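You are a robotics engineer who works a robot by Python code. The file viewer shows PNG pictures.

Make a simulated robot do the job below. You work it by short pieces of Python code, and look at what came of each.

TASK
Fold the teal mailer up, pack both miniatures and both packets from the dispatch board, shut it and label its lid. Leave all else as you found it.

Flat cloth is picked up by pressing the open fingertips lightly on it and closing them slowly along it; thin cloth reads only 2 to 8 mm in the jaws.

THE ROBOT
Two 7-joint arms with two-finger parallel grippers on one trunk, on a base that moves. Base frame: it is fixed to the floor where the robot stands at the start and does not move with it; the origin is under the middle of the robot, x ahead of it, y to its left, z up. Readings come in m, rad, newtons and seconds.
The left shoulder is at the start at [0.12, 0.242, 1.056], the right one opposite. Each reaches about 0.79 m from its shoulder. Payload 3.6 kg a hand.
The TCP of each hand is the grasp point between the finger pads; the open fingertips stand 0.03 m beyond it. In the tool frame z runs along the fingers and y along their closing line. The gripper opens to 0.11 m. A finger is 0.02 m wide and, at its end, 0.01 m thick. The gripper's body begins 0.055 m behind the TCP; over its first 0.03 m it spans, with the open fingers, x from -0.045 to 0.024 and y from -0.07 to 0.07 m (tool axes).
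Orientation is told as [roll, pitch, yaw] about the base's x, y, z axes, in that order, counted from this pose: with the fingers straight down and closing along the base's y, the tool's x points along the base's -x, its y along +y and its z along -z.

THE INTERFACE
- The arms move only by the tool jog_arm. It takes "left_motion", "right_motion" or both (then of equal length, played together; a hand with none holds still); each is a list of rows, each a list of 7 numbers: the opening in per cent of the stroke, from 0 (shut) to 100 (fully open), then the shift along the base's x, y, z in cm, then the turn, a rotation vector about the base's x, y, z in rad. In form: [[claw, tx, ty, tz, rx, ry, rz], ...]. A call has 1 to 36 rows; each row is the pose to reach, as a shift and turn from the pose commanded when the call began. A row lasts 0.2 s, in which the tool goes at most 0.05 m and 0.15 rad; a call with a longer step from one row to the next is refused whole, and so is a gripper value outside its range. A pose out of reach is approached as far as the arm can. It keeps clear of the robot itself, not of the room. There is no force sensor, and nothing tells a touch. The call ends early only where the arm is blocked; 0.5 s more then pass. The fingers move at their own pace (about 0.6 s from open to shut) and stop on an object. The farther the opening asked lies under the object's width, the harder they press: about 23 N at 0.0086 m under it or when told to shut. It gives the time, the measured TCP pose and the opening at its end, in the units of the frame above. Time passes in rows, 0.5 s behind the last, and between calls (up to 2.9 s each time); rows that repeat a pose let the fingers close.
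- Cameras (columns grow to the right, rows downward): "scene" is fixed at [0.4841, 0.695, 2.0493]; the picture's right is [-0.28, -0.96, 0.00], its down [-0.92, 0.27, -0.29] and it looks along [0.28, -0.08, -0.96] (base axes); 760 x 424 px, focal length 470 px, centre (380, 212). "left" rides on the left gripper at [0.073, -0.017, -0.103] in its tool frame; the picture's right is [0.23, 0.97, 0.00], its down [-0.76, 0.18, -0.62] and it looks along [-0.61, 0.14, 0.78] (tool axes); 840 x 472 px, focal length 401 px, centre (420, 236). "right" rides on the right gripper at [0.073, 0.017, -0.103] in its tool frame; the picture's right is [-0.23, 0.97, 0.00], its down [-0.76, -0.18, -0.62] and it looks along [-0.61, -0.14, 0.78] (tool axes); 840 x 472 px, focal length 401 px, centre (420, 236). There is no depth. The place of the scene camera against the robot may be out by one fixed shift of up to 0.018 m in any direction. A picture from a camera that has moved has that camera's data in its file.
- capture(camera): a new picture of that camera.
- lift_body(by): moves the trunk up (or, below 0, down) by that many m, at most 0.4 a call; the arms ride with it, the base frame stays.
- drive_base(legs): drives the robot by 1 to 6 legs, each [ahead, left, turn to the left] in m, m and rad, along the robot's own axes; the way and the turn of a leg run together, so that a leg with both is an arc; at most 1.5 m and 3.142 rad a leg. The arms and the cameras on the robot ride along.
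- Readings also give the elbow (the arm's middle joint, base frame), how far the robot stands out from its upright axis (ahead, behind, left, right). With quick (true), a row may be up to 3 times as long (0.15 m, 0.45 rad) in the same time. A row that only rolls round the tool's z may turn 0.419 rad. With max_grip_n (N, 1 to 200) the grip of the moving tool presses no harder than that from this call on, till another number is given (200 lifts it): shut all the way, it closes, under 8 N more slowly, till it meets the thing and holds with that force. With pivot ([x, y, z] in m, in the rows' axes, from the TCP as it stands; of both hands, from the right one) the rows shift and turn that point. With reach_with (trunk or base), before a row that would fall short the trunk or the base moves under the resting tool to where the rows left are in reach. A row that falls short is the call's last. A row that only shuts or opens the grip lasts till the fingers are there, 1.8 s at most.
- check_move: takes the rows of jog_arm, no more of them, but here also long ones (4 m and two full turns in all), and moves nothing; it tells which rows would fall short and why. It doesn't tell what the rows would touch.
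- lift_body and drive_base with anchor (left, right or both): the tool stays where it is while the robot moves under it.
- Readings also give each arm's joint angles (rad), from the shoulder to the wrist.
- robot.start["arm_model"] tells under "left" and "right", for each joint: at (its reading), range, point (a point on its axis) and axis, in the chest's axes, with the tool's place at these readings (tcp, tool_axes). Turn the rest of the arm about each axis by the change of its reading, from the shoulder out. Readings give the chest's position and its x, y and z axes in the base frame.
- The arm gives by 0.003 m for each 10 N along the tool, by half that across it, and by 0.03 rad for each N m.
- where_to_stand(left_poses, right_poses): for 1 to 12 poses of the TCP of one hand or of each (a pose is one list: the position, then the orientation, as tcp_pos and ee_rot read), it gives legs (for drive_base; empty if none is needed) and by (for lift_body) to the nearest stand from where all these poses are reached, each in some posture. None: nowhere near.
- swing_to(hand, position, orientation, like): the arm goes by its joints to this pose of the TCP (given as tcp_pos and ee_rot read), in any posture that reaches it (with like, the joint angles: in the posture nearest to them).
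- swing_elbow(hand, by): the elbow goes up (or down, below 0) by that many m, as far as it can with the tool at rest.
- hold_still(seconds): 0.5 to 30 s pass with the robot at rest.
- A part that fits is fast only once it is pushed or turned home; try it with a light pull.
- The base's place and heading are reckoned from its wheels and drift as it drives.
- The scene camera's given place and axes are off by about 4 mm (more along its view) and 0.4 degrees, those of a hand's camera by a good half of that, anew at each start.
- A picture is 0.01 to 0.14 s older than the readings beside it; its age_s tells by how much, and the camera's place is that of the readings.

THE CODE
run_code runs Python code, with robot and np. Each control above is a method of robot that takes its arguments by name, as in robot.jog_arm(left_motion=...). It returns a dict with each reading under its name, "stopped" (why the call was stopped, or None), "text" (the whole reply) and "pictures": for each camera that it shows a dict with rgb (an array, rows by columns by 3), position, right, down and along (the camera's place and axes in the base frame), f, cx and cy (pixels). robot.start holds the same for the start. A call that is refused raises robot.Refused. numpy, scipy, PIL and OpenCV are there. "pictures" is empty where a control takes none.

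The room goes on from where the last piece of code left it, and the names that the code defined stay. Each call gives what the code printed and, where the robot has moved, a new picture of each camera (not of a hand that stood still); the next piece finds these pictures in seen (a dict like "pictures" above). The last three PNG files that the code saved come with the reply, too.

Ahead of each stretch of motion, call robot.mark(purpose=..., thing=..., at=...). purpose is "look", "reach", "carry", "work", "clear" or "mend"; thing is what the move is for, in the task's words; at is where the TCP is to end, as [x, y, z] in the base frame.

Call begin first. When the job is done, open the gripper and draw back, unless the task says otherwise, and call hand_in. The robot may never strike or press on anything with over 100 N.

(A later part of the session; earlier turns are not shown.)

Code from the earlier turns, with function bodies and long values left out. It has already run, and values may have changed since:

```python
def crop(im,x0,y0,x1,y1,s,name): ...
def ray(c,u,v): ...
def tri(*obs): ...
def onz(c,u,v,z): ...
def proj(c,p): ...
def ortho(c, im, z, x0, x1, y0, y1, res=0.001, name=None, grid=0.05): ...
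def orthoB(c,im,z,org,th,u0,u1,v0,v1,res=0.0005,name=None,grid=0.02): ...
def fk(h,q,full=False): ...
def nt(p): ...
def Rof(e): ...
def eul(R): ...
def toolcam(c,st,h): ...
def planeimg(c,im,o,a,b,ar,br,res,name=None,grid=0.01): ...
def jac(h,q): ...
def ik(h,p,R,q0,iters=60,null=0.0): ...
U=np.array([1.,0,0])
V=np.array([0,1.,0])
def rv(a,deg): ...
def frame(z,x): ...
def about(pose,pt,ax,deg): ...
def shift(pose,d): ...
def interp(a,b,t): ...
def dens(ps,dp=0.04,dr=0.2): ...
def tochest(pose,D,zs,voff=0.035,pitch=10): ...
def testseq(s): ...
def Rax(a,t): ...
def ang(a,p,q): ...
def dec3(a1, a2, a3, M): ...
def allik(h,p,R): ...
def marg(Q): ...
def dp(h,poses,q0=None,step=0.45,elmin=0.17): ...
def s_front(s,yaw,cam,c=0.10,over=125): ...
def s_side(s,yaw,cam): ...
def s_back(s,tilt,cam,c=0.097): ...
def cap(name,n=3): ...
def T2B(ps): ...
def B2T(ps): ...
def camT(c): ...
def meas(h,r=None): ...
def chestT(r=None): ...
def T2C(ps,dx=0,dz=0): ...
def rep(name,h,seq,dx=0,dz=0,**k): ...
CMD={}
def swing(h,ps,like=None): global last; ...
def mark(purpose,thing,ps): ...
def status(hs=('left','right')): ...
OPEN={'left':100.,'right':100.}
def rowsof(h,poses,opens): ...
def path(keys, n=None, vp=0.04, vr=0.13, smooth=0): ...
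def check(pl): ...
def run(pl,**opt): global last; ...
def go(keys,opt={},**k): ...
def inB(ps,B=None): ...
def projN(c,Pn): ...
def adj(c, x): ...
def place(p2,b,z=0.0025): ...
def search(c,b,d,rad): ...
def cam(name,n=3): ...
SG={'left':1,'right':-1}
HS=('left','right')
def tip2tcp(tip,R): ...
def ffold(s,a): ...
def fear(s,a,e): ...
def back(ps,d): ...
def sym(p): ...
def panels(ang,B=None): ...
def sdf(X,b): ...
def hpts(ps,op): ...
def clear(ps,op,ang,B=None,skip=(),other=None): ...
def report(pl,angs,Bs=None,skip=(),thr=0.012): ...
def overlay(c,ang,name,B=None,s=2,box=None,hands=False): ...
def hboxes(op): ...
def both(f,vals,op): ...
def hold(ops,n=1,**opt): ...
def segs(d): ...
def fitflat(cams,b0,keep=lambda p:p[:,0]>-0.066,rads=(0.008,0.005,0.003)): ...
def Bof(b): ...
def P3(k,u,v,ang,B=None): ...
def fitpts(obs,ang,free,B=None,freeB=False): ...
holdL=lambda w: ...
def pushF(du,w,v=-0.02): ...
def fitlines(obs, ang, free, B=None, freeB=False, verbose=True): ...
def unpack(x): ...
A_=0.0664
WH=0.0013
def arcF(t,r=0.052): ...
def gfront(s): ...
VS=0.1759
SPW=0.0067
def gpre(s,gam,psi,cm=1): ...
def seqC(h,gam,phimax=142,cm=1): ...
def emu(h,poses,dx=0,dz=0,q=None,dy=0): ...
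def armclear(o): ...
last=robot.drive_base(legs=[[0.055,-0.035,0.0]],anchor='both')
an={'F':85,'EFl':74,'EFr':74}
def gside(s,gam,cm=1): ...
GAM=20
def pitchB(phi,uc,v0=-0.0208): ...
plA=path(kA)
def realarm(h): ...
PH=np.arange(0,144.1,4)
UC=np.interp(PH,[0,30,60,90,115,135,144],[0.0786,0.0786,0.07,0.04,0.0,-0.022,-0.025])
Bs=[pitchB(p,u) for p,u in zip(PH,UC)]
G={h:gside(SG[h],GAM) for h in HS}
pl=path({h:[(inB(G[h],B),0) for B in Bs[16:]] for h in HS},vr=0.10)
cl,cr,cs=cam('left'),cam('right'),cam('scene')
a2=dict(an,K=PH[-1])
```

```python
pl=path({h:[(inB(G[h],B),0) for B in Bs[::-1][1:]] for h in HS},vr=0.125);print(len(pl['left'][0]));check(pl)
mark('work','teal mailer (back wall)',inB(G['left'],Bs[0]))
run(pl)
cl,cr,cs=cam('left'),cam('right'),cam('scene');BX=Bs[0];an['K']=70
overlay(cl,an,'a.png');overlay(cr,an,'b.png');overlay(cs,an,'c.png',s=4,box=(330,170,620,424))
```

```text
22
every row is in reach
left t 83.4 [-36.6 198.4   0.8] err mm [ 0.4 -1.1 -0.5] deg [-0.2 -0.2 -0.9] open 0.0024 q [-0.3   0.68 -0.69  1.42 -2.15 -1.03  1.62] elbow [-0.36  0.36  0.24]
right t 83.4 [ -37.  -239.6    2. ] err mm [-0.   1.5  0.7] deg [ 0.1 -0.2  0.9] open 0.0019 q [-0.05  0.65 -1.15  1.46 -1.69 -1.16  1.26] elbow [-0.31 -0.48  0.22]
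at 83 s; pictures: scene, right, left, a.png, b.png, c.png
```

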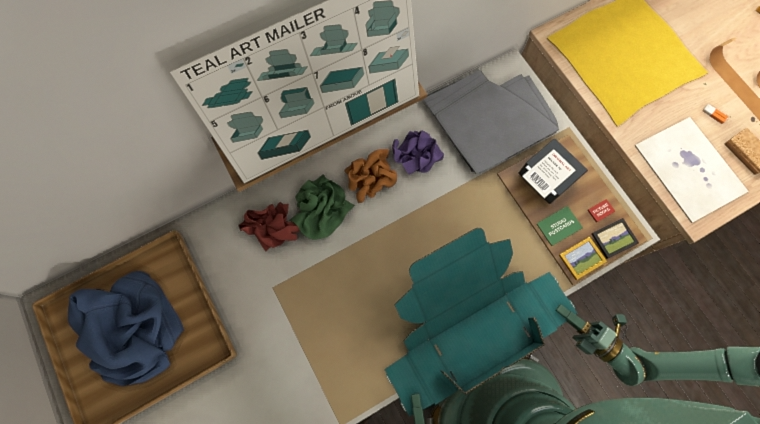

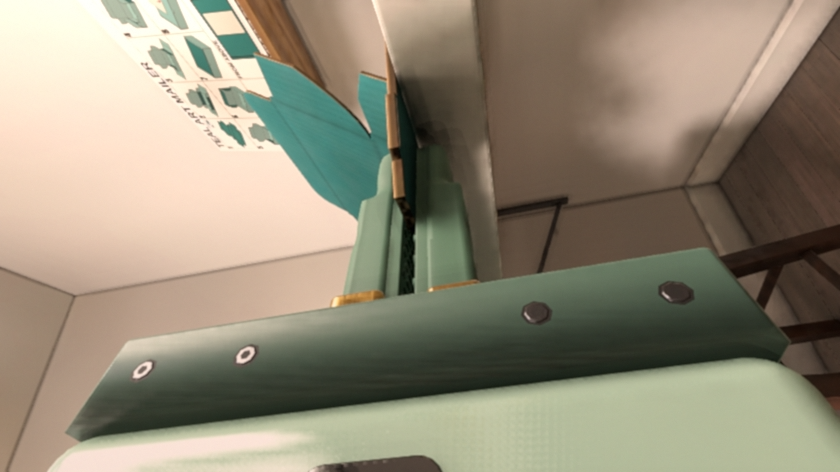

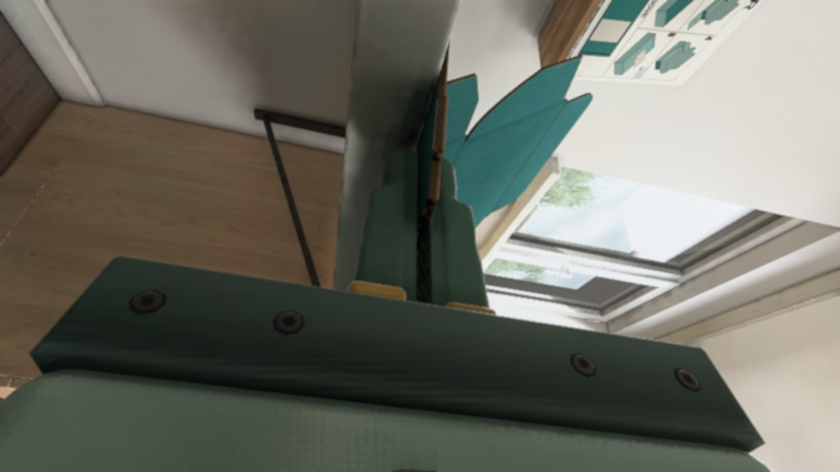

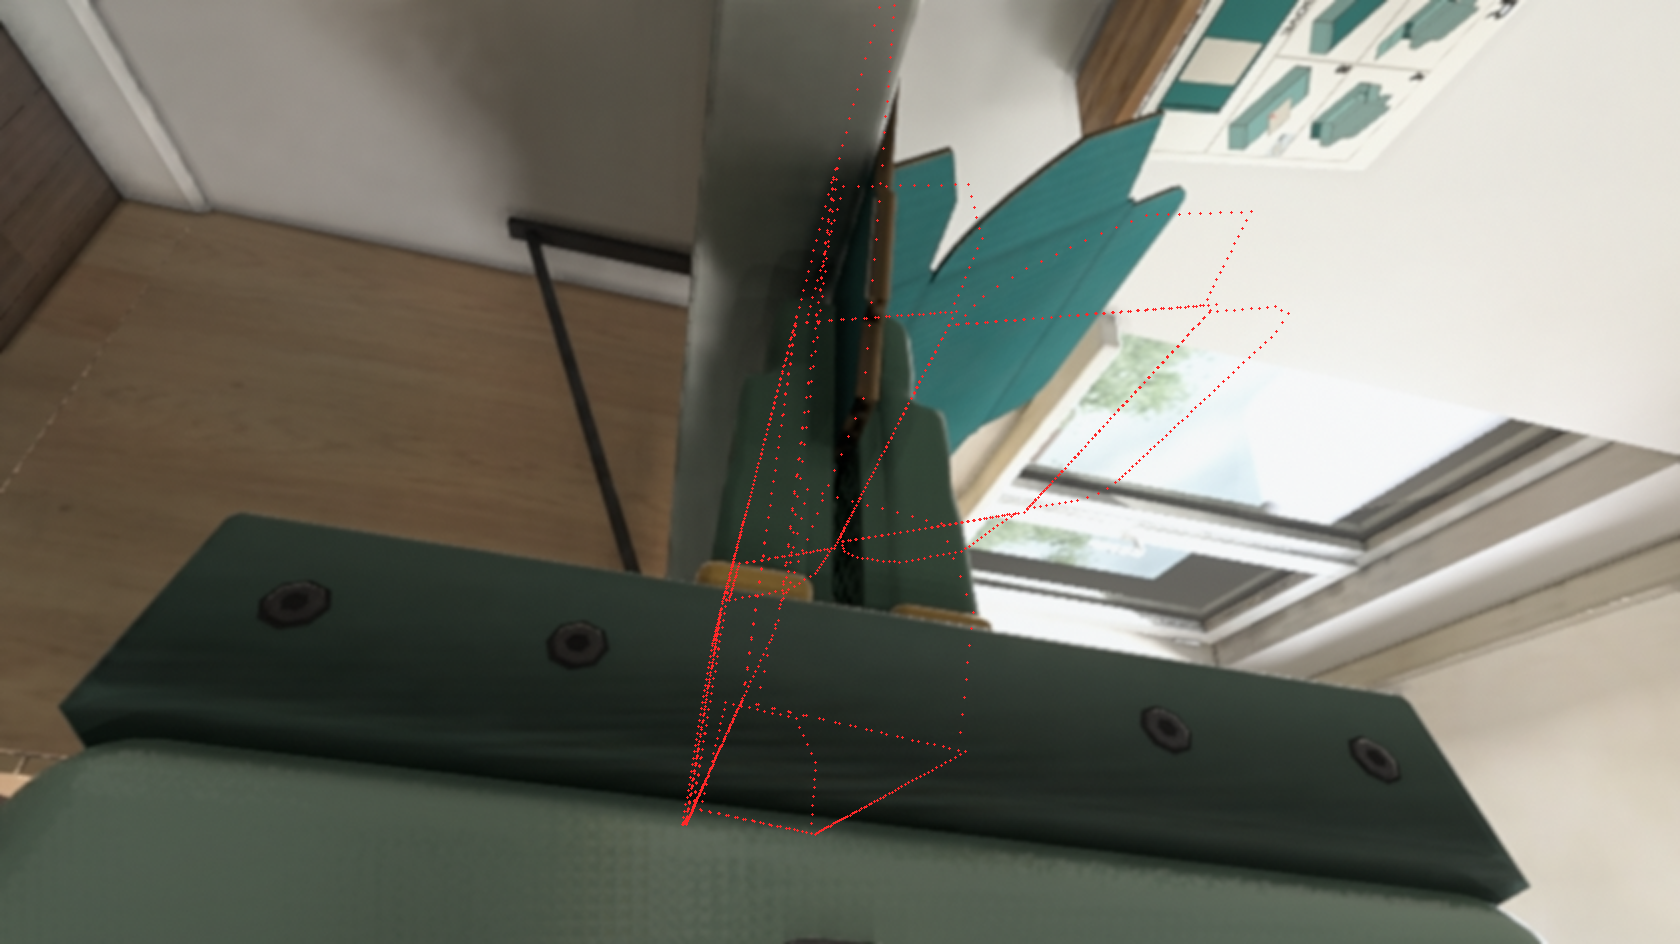

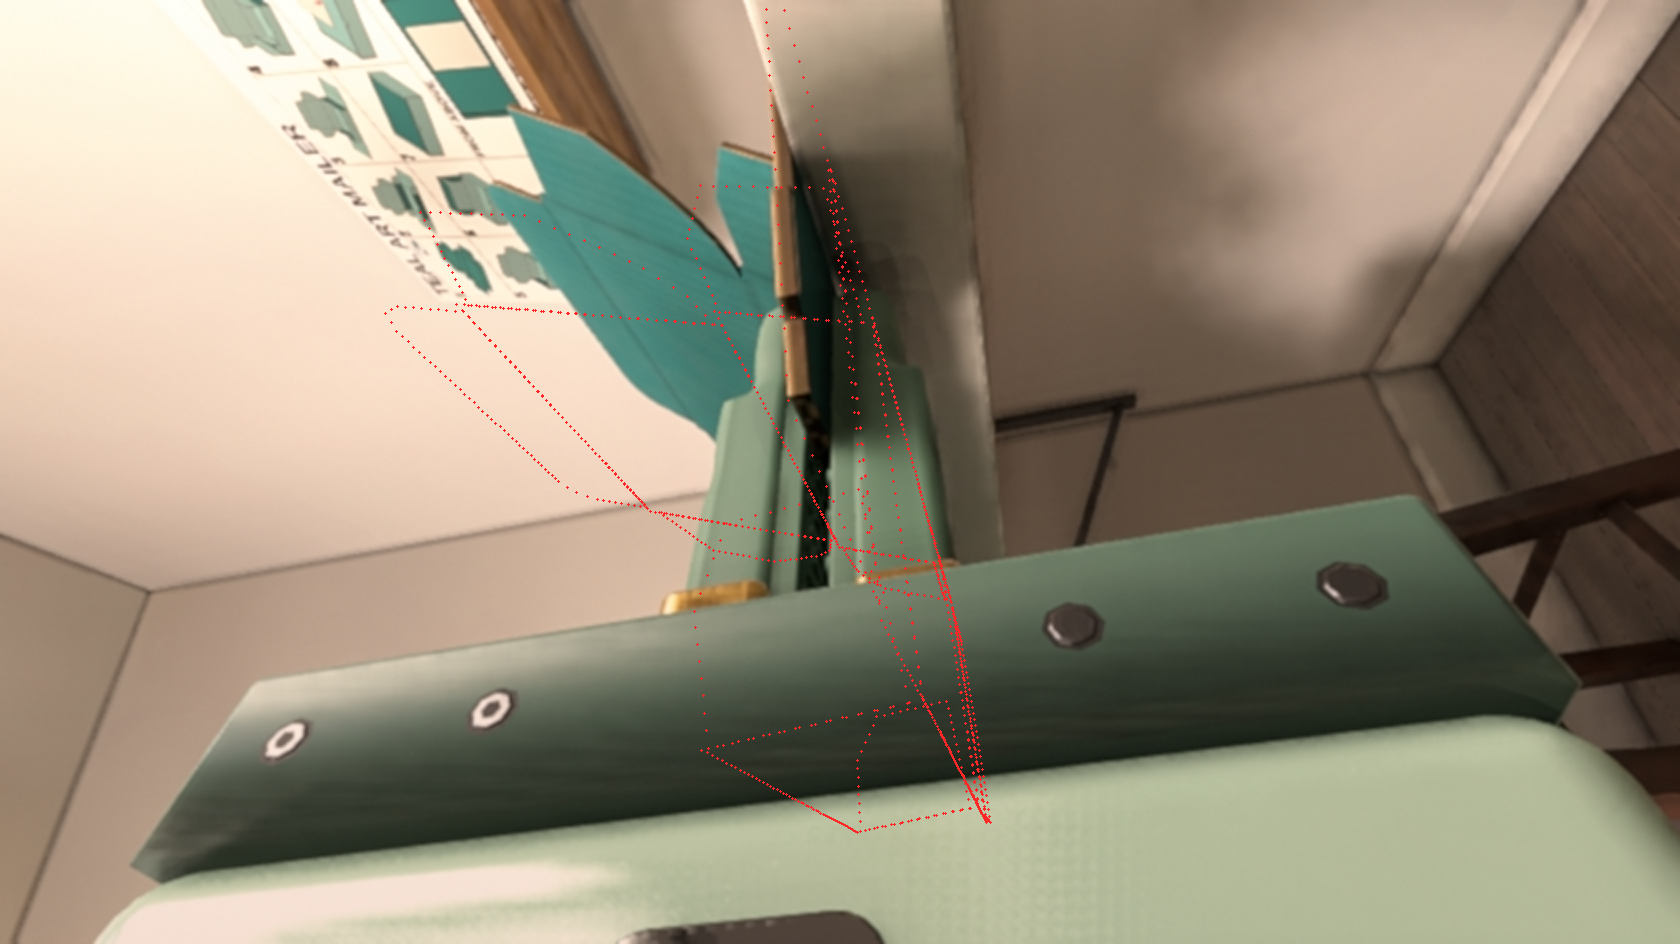

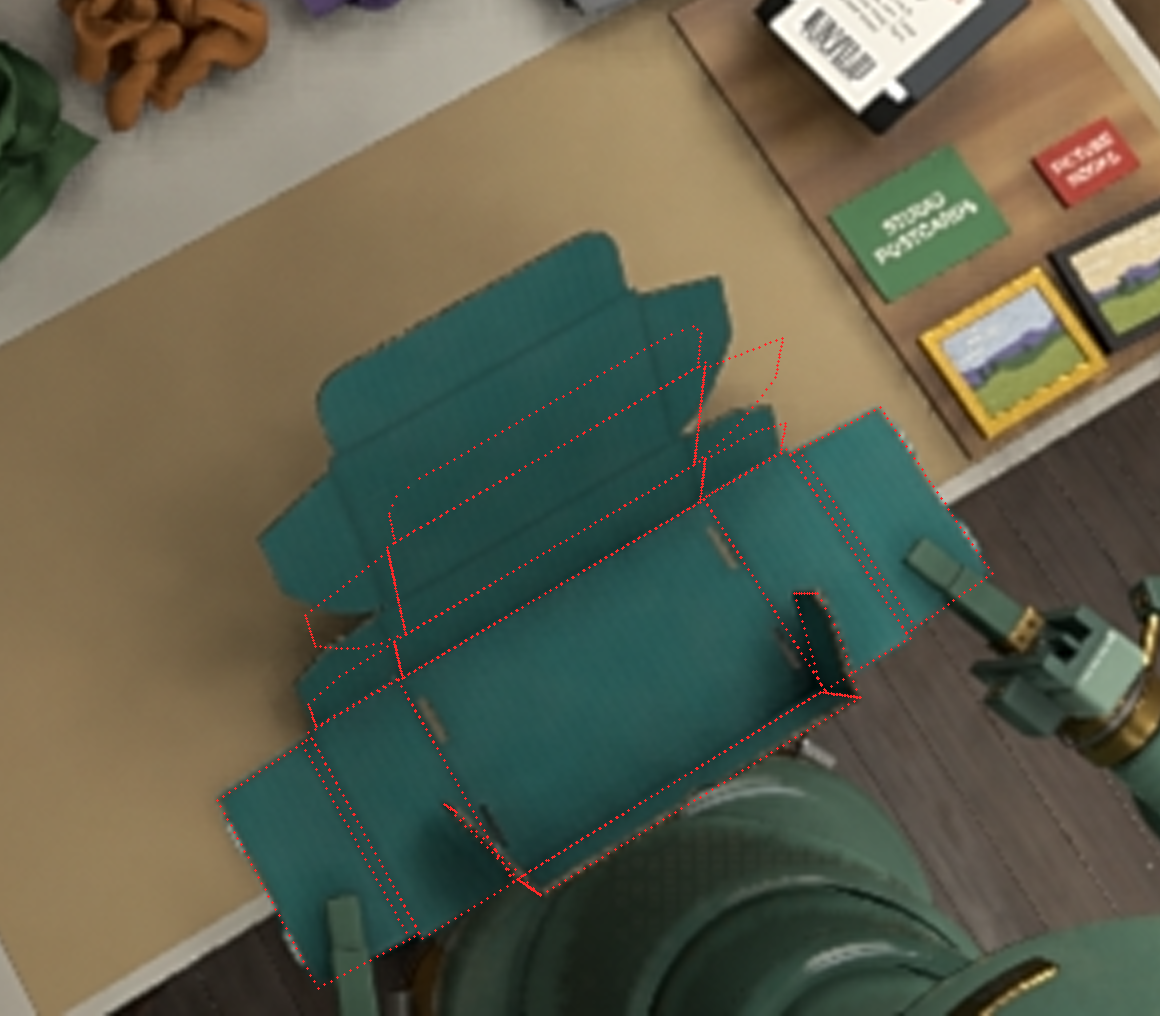

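```python
an,_=fitlines([(cl,'EKl',(111,171),475,74.5),(cl,'Dl',(233.5,155.7),581,57),(cr,'EKr',(111,-171),361,72),(cr,'Dr',(233.5,-155.7),255.5,53.5),(cs,'Dl',(233.5,155.7),330+259/4,170+540/4),(cs,'Dr',(233.5,-155.7),330+720/4,170+277/4),(cs,'T',((315.3,-70),(315.3,70)),330+460/4,170+302/4)],dict(an,K=52,L=0,T=0),['K','L','T'])
overlay(cl,an,'a.png');overlay(cs,an,'c.png',s=4,box=(330,170,620,424))
```

```text
{'K': 49.9, 'L': 0.6, 'T': -1.0} [ 12.2 -20.8   0. ] 0.0 [-2.7  0.5  0.  -2.2  1.1  3.6 -0.6  1.5 -0.1 -0.1 -0.1 -0.2  0. ]
at 83 s; pictures: a.png, c.png
```

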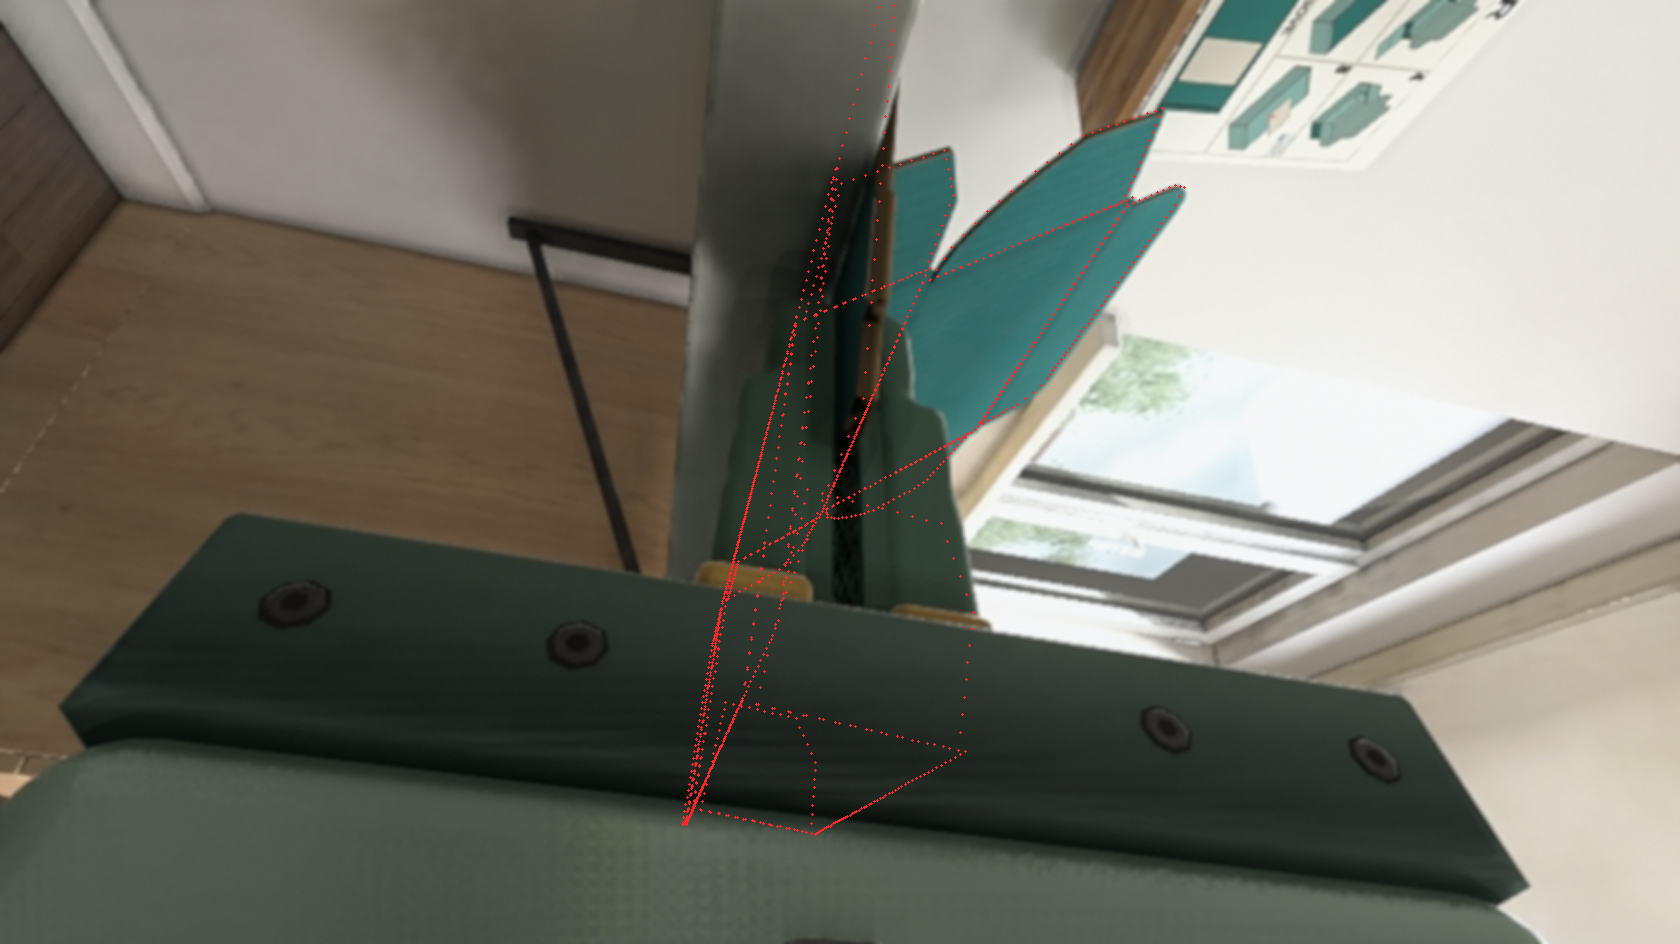

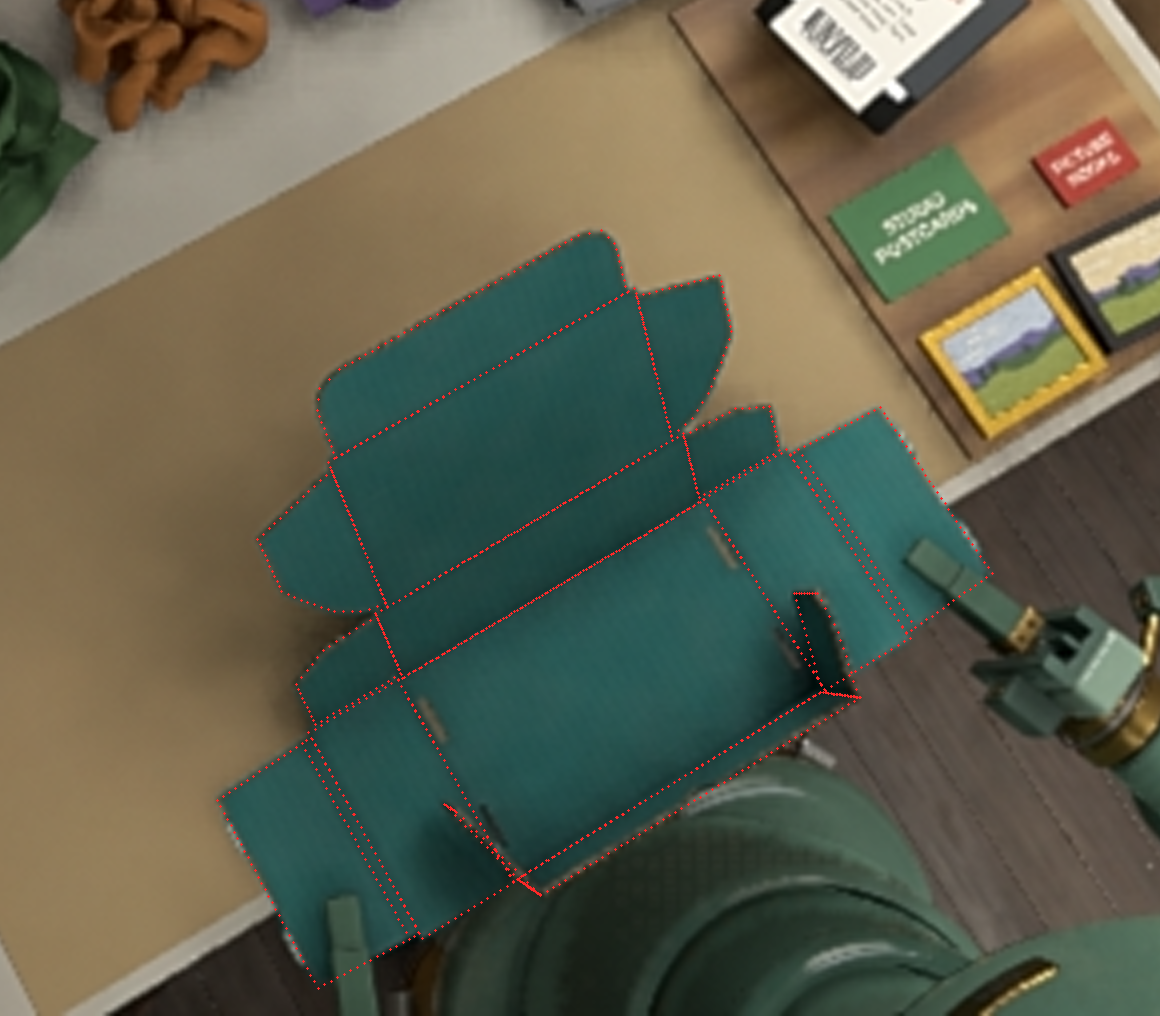

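```python
an.update(K=50,L=0,T=0)
BX3=(np.array([0.075,-0.02,0]),np.eye(3))
PS_=list(np.arange(6,137,6.5))+list(np.arange(130,67,-6.2))
TT=np.interp(np.arange(len(PS_)),[0,8,len(PS_)-1],[0,0,1])
Bq=[interp(BX,BX3,t) for t in TT]
kP={h:[(inB(gpre(SG[h],GAM,p),B),0) for p,B in zip(PS_,Bq)] for h in HS}
angs=[dict(an,Sl=p/2,Il=p/2,Sr=p/2,Ir=p/2) for p in PS_]
report({h:([k[0] for k in kP[h]][::2],[2]*len(PS_[::2])) for h in HS},angs[::2],Bq[::2],skip=('Il','Ir'),thr=0.015)
check({h:([k[0] for k in kP[h]],[0]*len(PS_)) for h in HS})
print(PS_[20],PS_[-1],armclear(emu('left',[CMD['left']]+[k[0] for k in kP['left']])))
```

```text
left 16 {'table': (5.4, 'tip-', 0), 'Ol': (10.1, 'tip+', 10)}
right 16 {'table': (5.4, 'tip+', 0), 'Or': (10.1, 'tip-', 10)}
every row is in reach
136.0 67.99999999999997 {'racks': (0.049, 2), 'blue': (0.071, 0), 'disp': (0.545, 42), 'board': (0.396, 42), 'table': (0.147, 64)}
at 83 s; pictures: scene
```

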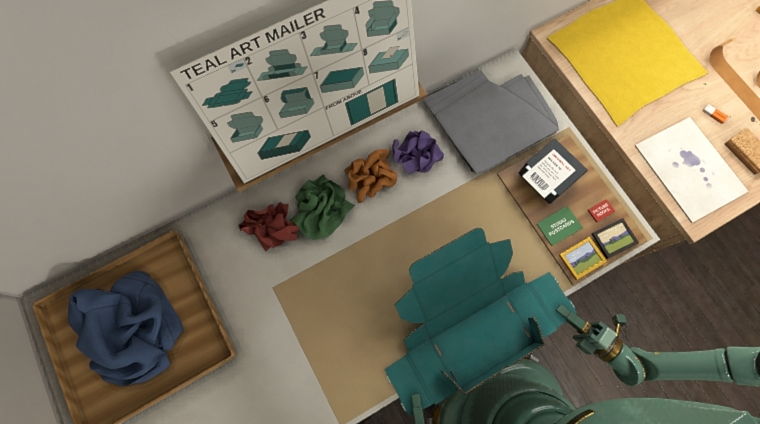

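```python
mark('work','teal mailer (inner side walls)',kP['left'][-1][0])
go({h:kP[h][:21] for h in HS},vr=0.12)
cl,cr,cs=cam('left',1),cam('right',1),cam('scene',1)
overlay(cr,angs[20],'a.png',Bq[20]);overlay(cs,angs[20],'b.png',Bq[20],s=4,box=(330,170,620,424))
go({h:kP[h][21:] for h in HS},vr=0.12)
BX=BX3;an=dict(angs[-1])
cl,cr,cs=cam('left'),cam('right'),cam('scene')
overlay(cs,an,'c.png',s=4,box=(330,170,620,424))
```

```text
left t 88.3 [ -2.5 137.1  34. ] err mm [1.7 6.2 0.3] deg [0.1 0.3 0.7] open 0.0024 q [-0.42  0.19 -0.47  1.77 -1.36 -0.89 -1.98] elbow [-0.41  0.22  0.2 ]
right t 88.3 [  -0.9 -176.7   32.6] err mm [ 3.4 -5.  -1.1] deg [-1.3  0.2 -0.6] open 0.0019 q [ 0.    0.3  -1.14  1.62 -0.81 -1.62 -1.74] elbow [-0.3  -0.37  0.18]
left t 90.9 [ 25.3 176.3  40.9] err mm [-0.5  0.7  0.9] deg [-0.1  0.3 -0.1] open 0.0024 q [-0.46  0.34 -0.2   1.87 -0.98 -0.18 -1.42] elbow [-0.41  0.27  0.21]
right t 90.9 [  26.2 -216.8   39.4] err mm [ 0.4 -1.2 -0.6] deg [-0.2  0.3  0.2] open 0.0019 q [-0.03  0.6  -1.    1.84 -0.87 -0.98 -0.81] elbow [-0.3  -0.46  0.21]
at 91 s; pictures: scene, right, left, a.png, b.png, c.png
```

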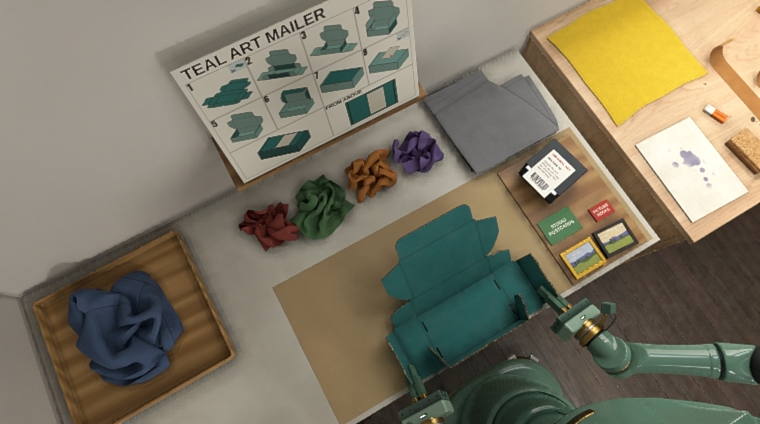

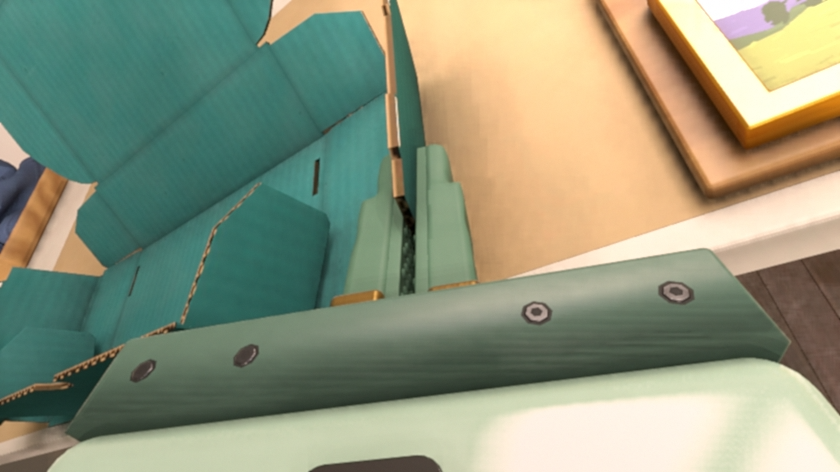

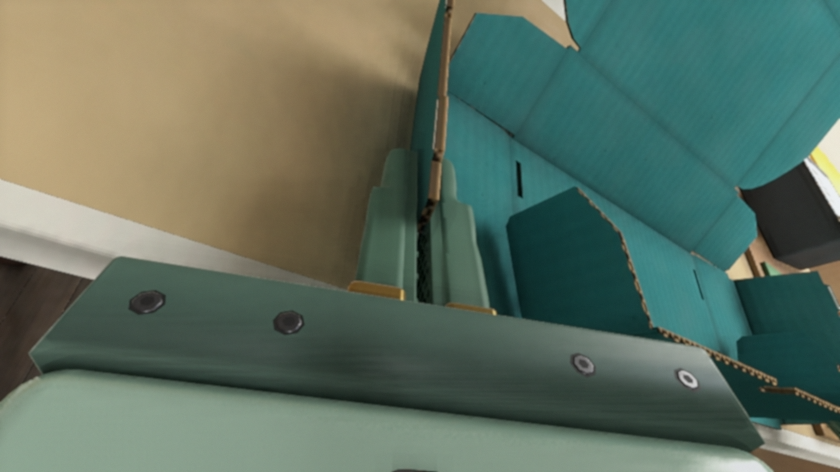

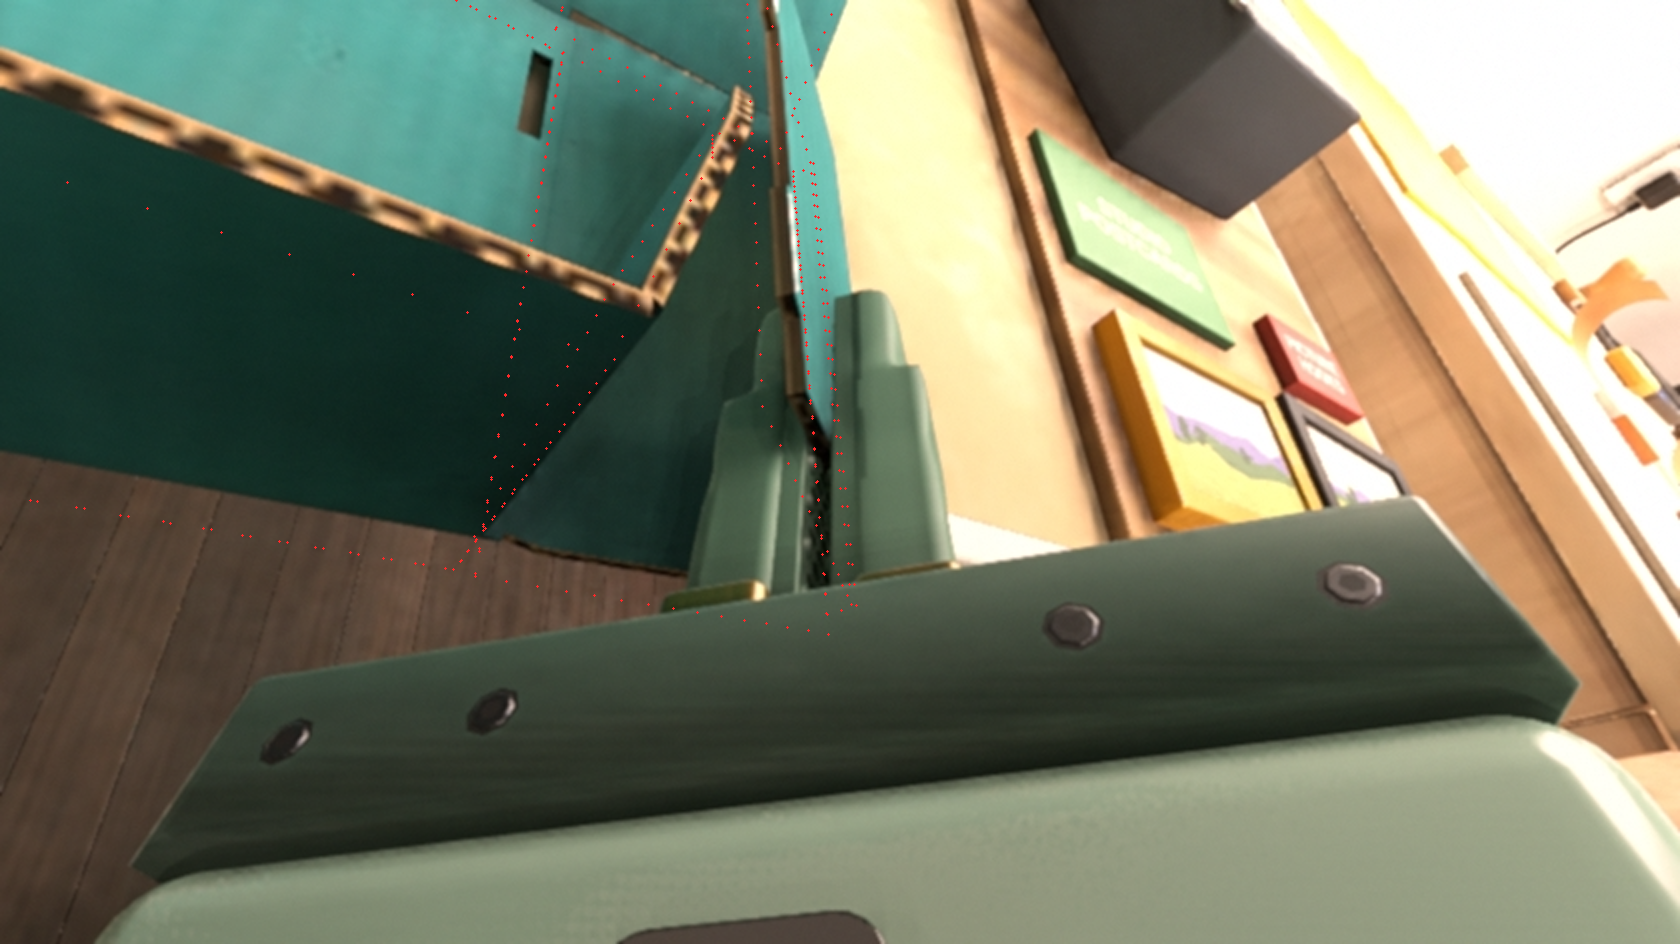

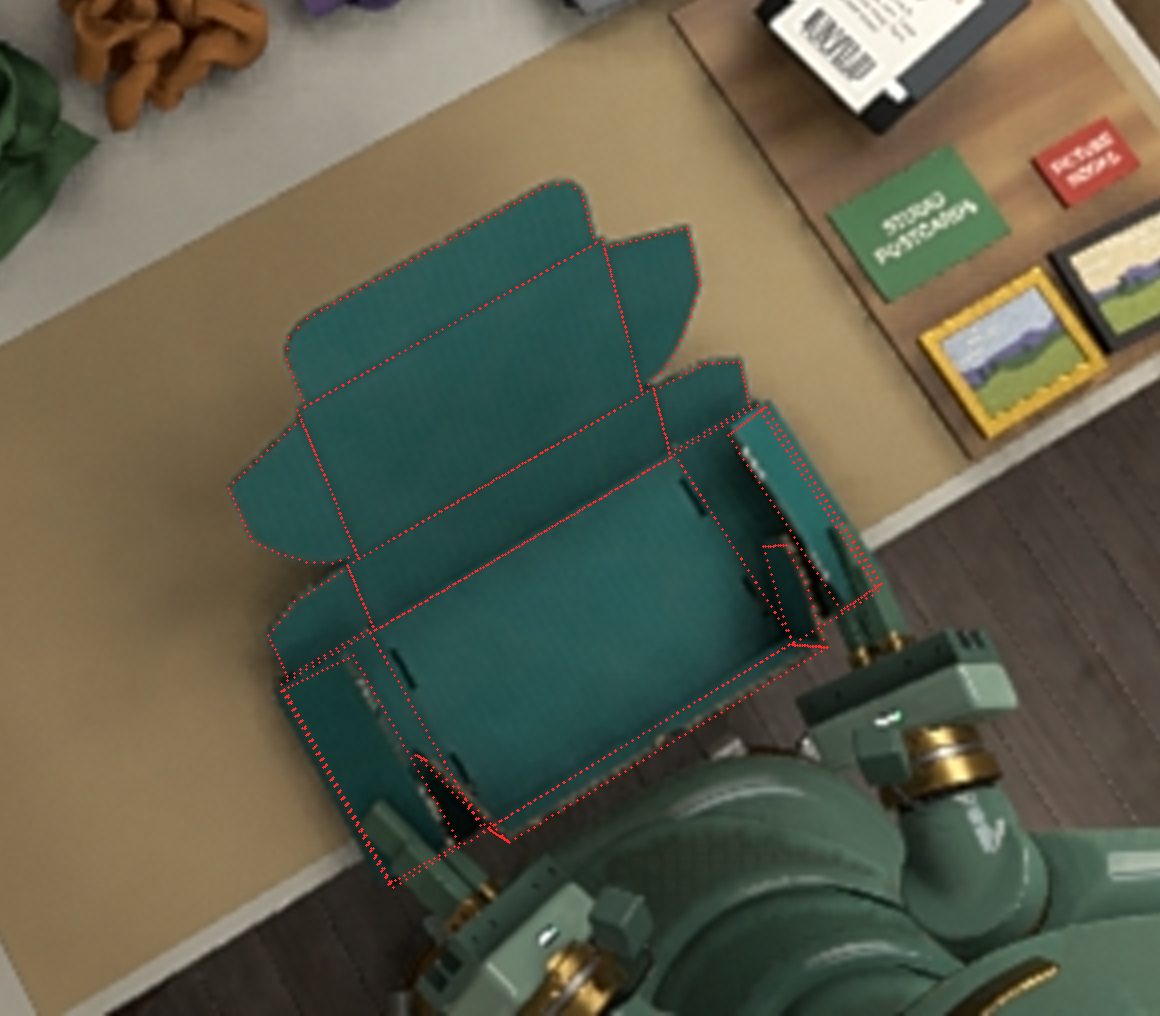

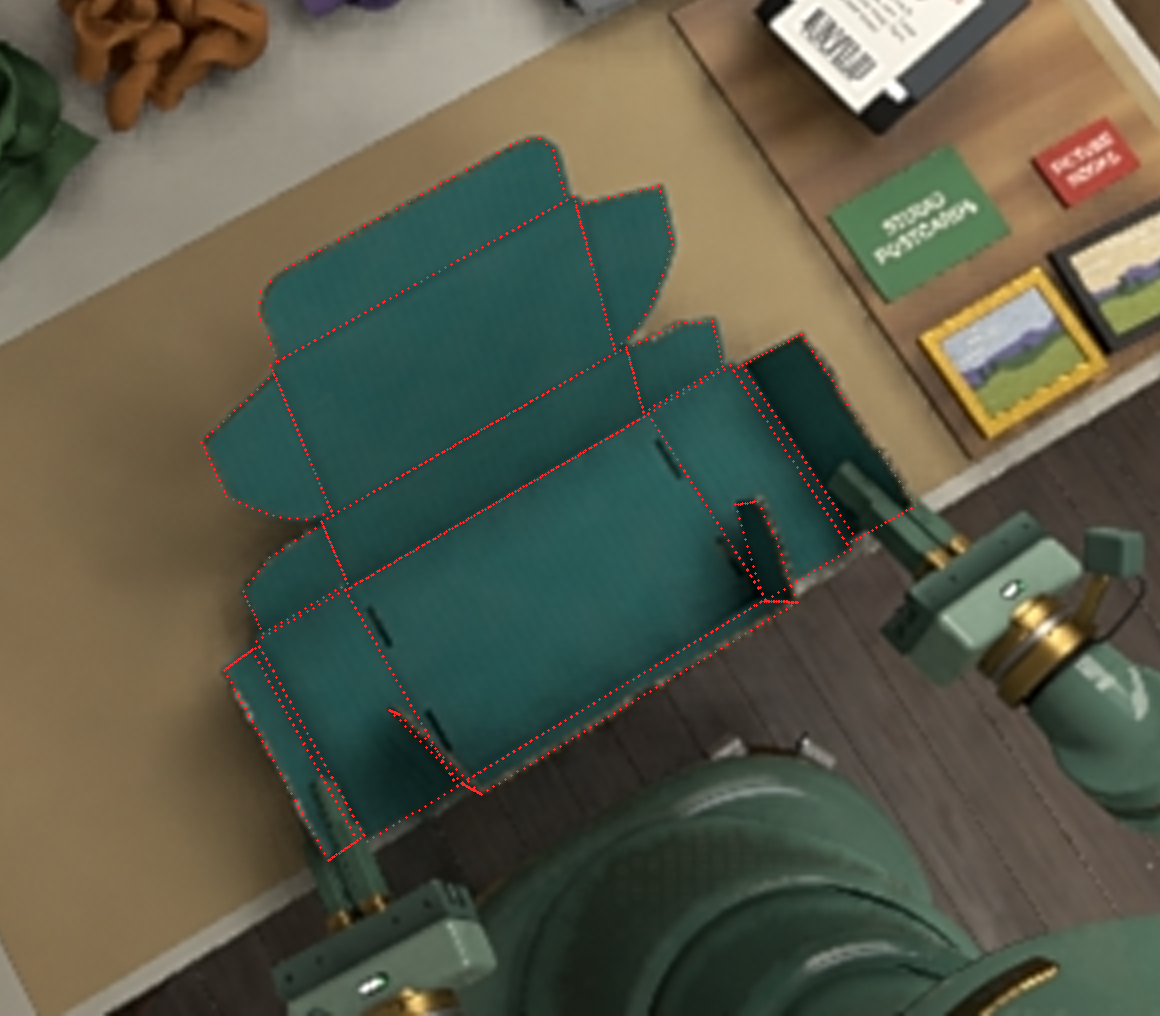

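```python
overlay(cl,an,'a.png');overlay(cr,an,'b.png')
print(tri((cl,513.5,135),(cr,*projN(cr,P3('base',66.4,111,an)[None])[0][0])))
```

```text
(array([0.1436, 0.0914, 0.0041]), [0.0035, 0.0035])
at 91 s; pictures: a.png, b.png
```

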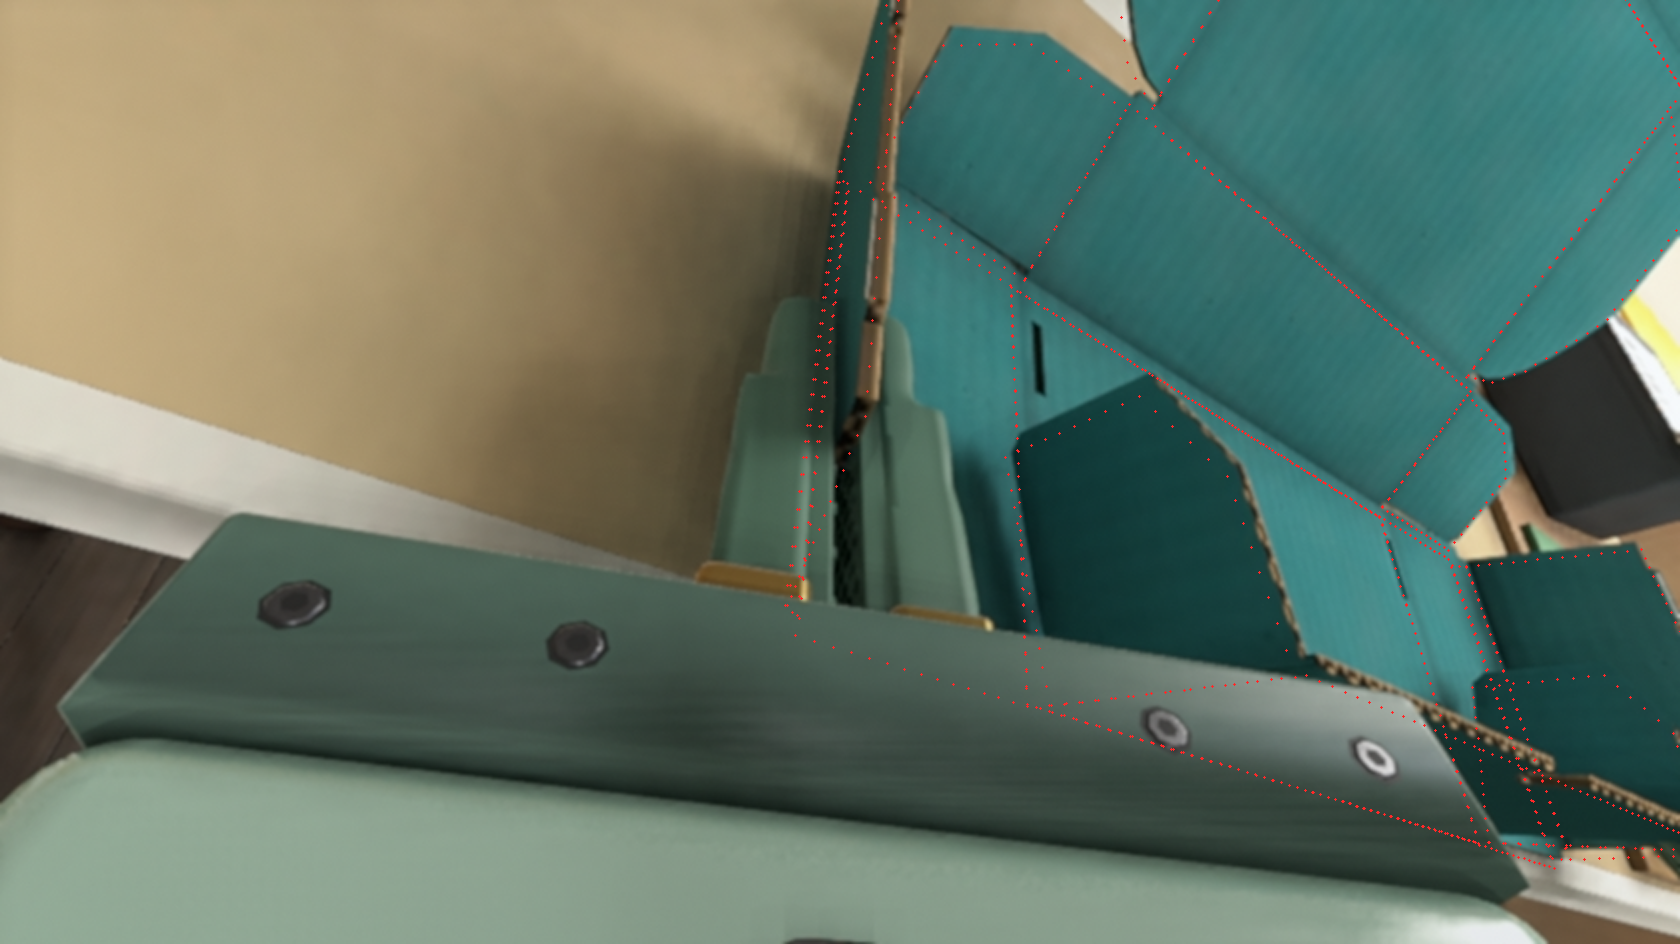

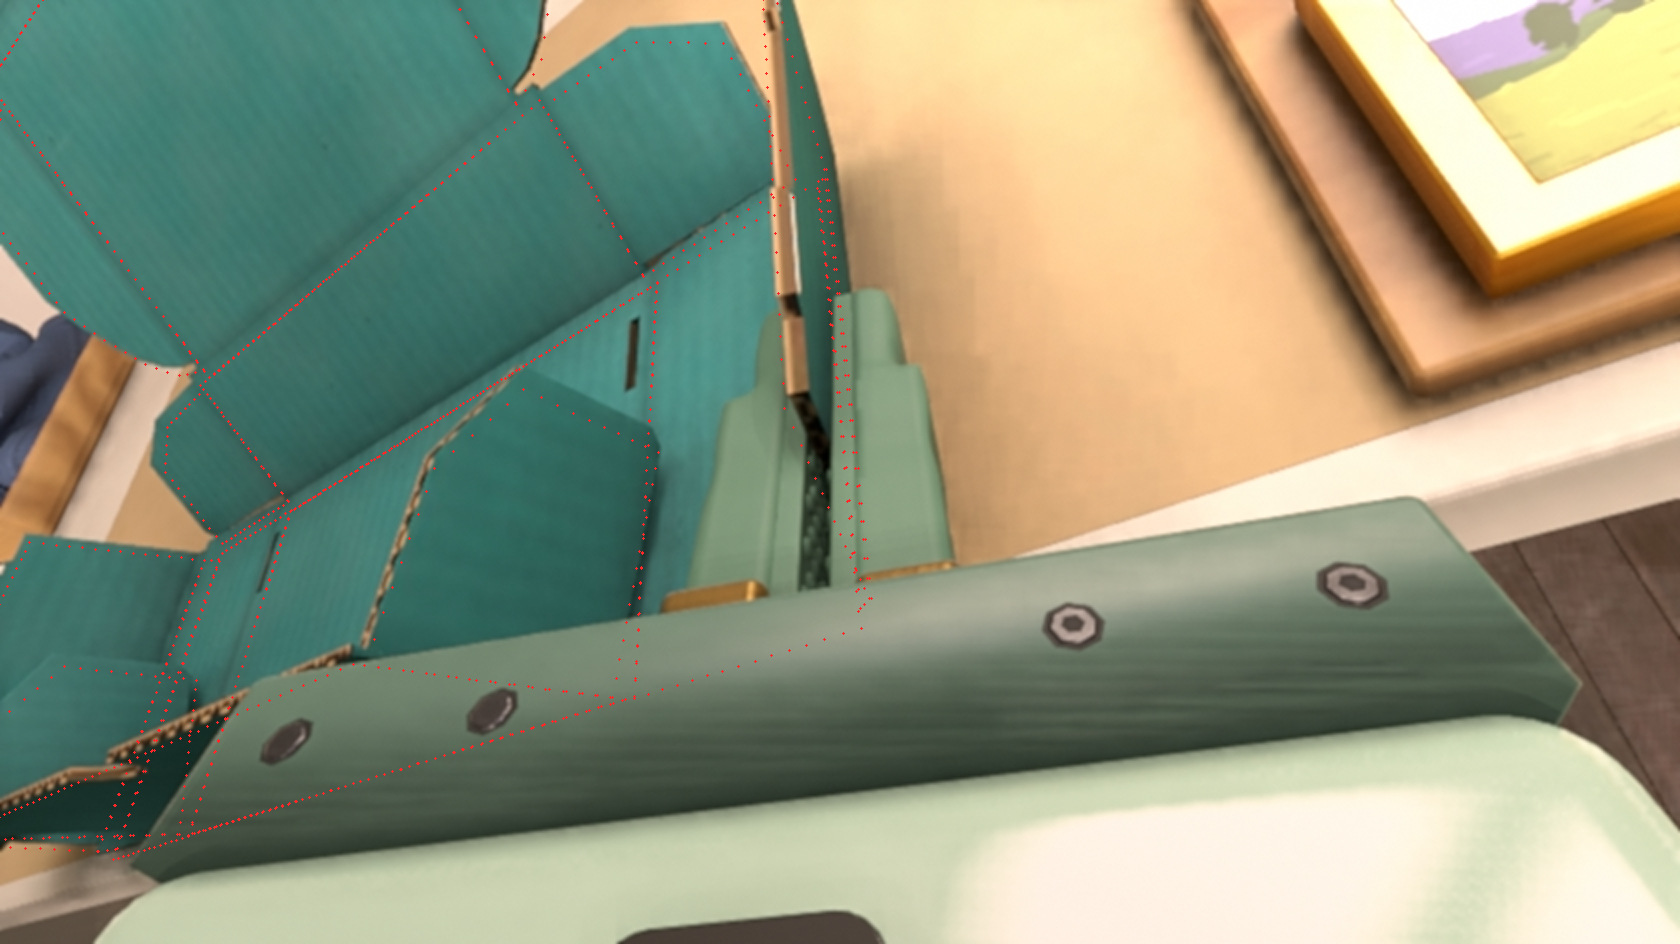

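```python
def gpre2(s,gam,S_,I_):
    g=gside(s,gam);g=about(g,[0,s*(VS+SPW),WH],U,s*I_);return about(g,[0,s*VS,WH],U,s*S_)
an.update(Sl=0,Il=68,Sr=0,Ir=68)
def glid(K,Kh=None,s=-1,dz=0):
    Kh=K if Kh is None else Kh
    g=tip2tcp([A_+0.154,s*0.072,WH],frame([-1,-s,0],[-1,s,0]))
    a=about(g,[A_,0,WH],-V,K);b=about(g,[A_,0,WH],-V,Kh);return (a[0]+[0,0,dz],b[1])
r0p=inB(gpre2(-1,GAM,0,68));l0p=inB(gpre2(1,GAM,0,68))
pre=inB(back(glid(50,90),0.075))
kR=[(back(r0p,0.052),24),((np.array([-0.01,-0.255,0.10]),interp(r0p,pre,0.3)[1]),35),((np.array([0.10,-0.24,0.17]),interp(r0p,pre,0.8)[1]),55),(pre,68),(inB(glid(50,90)),68)]
sv=CMD['right'],OPEN['right'];CMD['right'],OPEN['right']=r0p,24
plR=path({'right':kR},vp=0.03);CMD['right'],OPEN['right']=sv
report(plR,an,thr=0.015)
Ks=[50,58,66,74,80,85];ops=[68,56,42,28,18,10]
report({'right':([inB(glid(K,max(K,90-(K-50)/7))) for K in Ks],ops)},[dict(an,K=K) for K in Ks],thr=0.015)
sq=[r0p]+[k[0] for k in kR]+[inB(glid(K,90-(K-50)/7)) for K in Ks]+[inB(glid(75)),inB(glid(92))]
check({'right':(sq,[30]*len(sq))});o=emu('right',sq);print(armclear(o),o[-1][0].round(2))
```

```text
right 25 {'Ir': (9.1, 'tip-', 3), 'table': (13.9, 'tip+', 0), 'T': (13.3, 'fin-', 24), 'L': (9.9, 'tip+', 24)}
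right 6 {'L': (4.3, 'fin-', 5), 'T': (4.3, 'fin-', 5), 'Dr': (4.3, 'fin-', 5)}
every row is in reach
{'racks': (0.61, 0), 'blue': (0.593, 0), 'disp': (0.155, 38), 'board': (0.154, 0), 'table': (0.145, 0)} [ 0.69  0.4  -0.71  1.6   1.74 -1.56 -0.44]
at 91 s; pictures: scene
```

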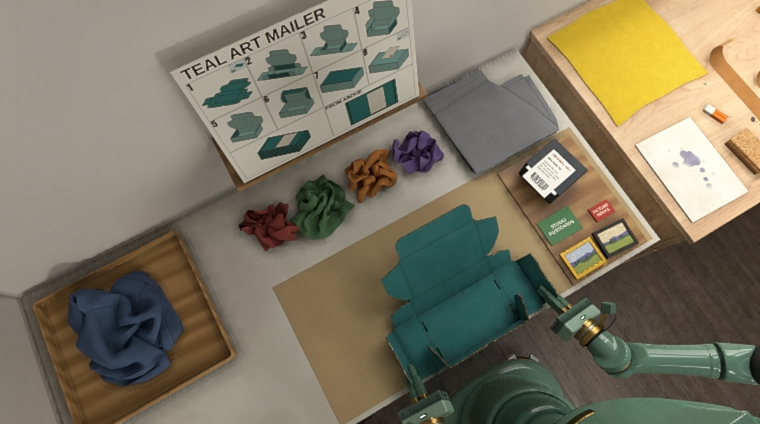

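```python
mark('reach','teal mailer (lid)',inB(glid(50,90)))
run({'left':([l0p]*3,[0,0,0]),'right':([r0p]*3,[0,12,24])})
go({'right':kR[:-1]},vp=0.035)
cl,cr,cs=cam('left'),cam('right'),cam('scene')
overlay(cl,an,'a.png');overlay(cr,an,'b.png');overlay(cs,an,'c.png',s=4,box=(330,170,620,424))
```

```text
left t 92.0 [ 24.5 178.   37.4] err mm [-1.3  1.3  1.2] deg [-0.2  0.4 -0.1] open 0.0024 q [-0.46  0.33 -0.19  1.85 -1.   -0.16 -1.42] elbow [-0.41  0.27  0.21]
right t 92.0 [  26.  -217.7   35.3] err mm [ 0.2 -1.  -0.9] deg [-0.4  0.3  0.3] open 0.0262 q [-0.03  0.6  -1.    1.83 -0.88 -0.97 -0.8 ] elbow [-0.3  -0.46  0.21]
right t 97.2 [ 254.8 -165.9  188.5] err mm [ 0.8  0.3 -0.1] deg [ 0.1 -0.2  0.5] open 0.0746 q [ 1.02  0.24 -0.64  0.87  1.92 -1.72 -0.79] elbow [-0.03 -0.36  0.32]
at 97 s; pictures: scene, right, left, a.png, b.png, c.png
```

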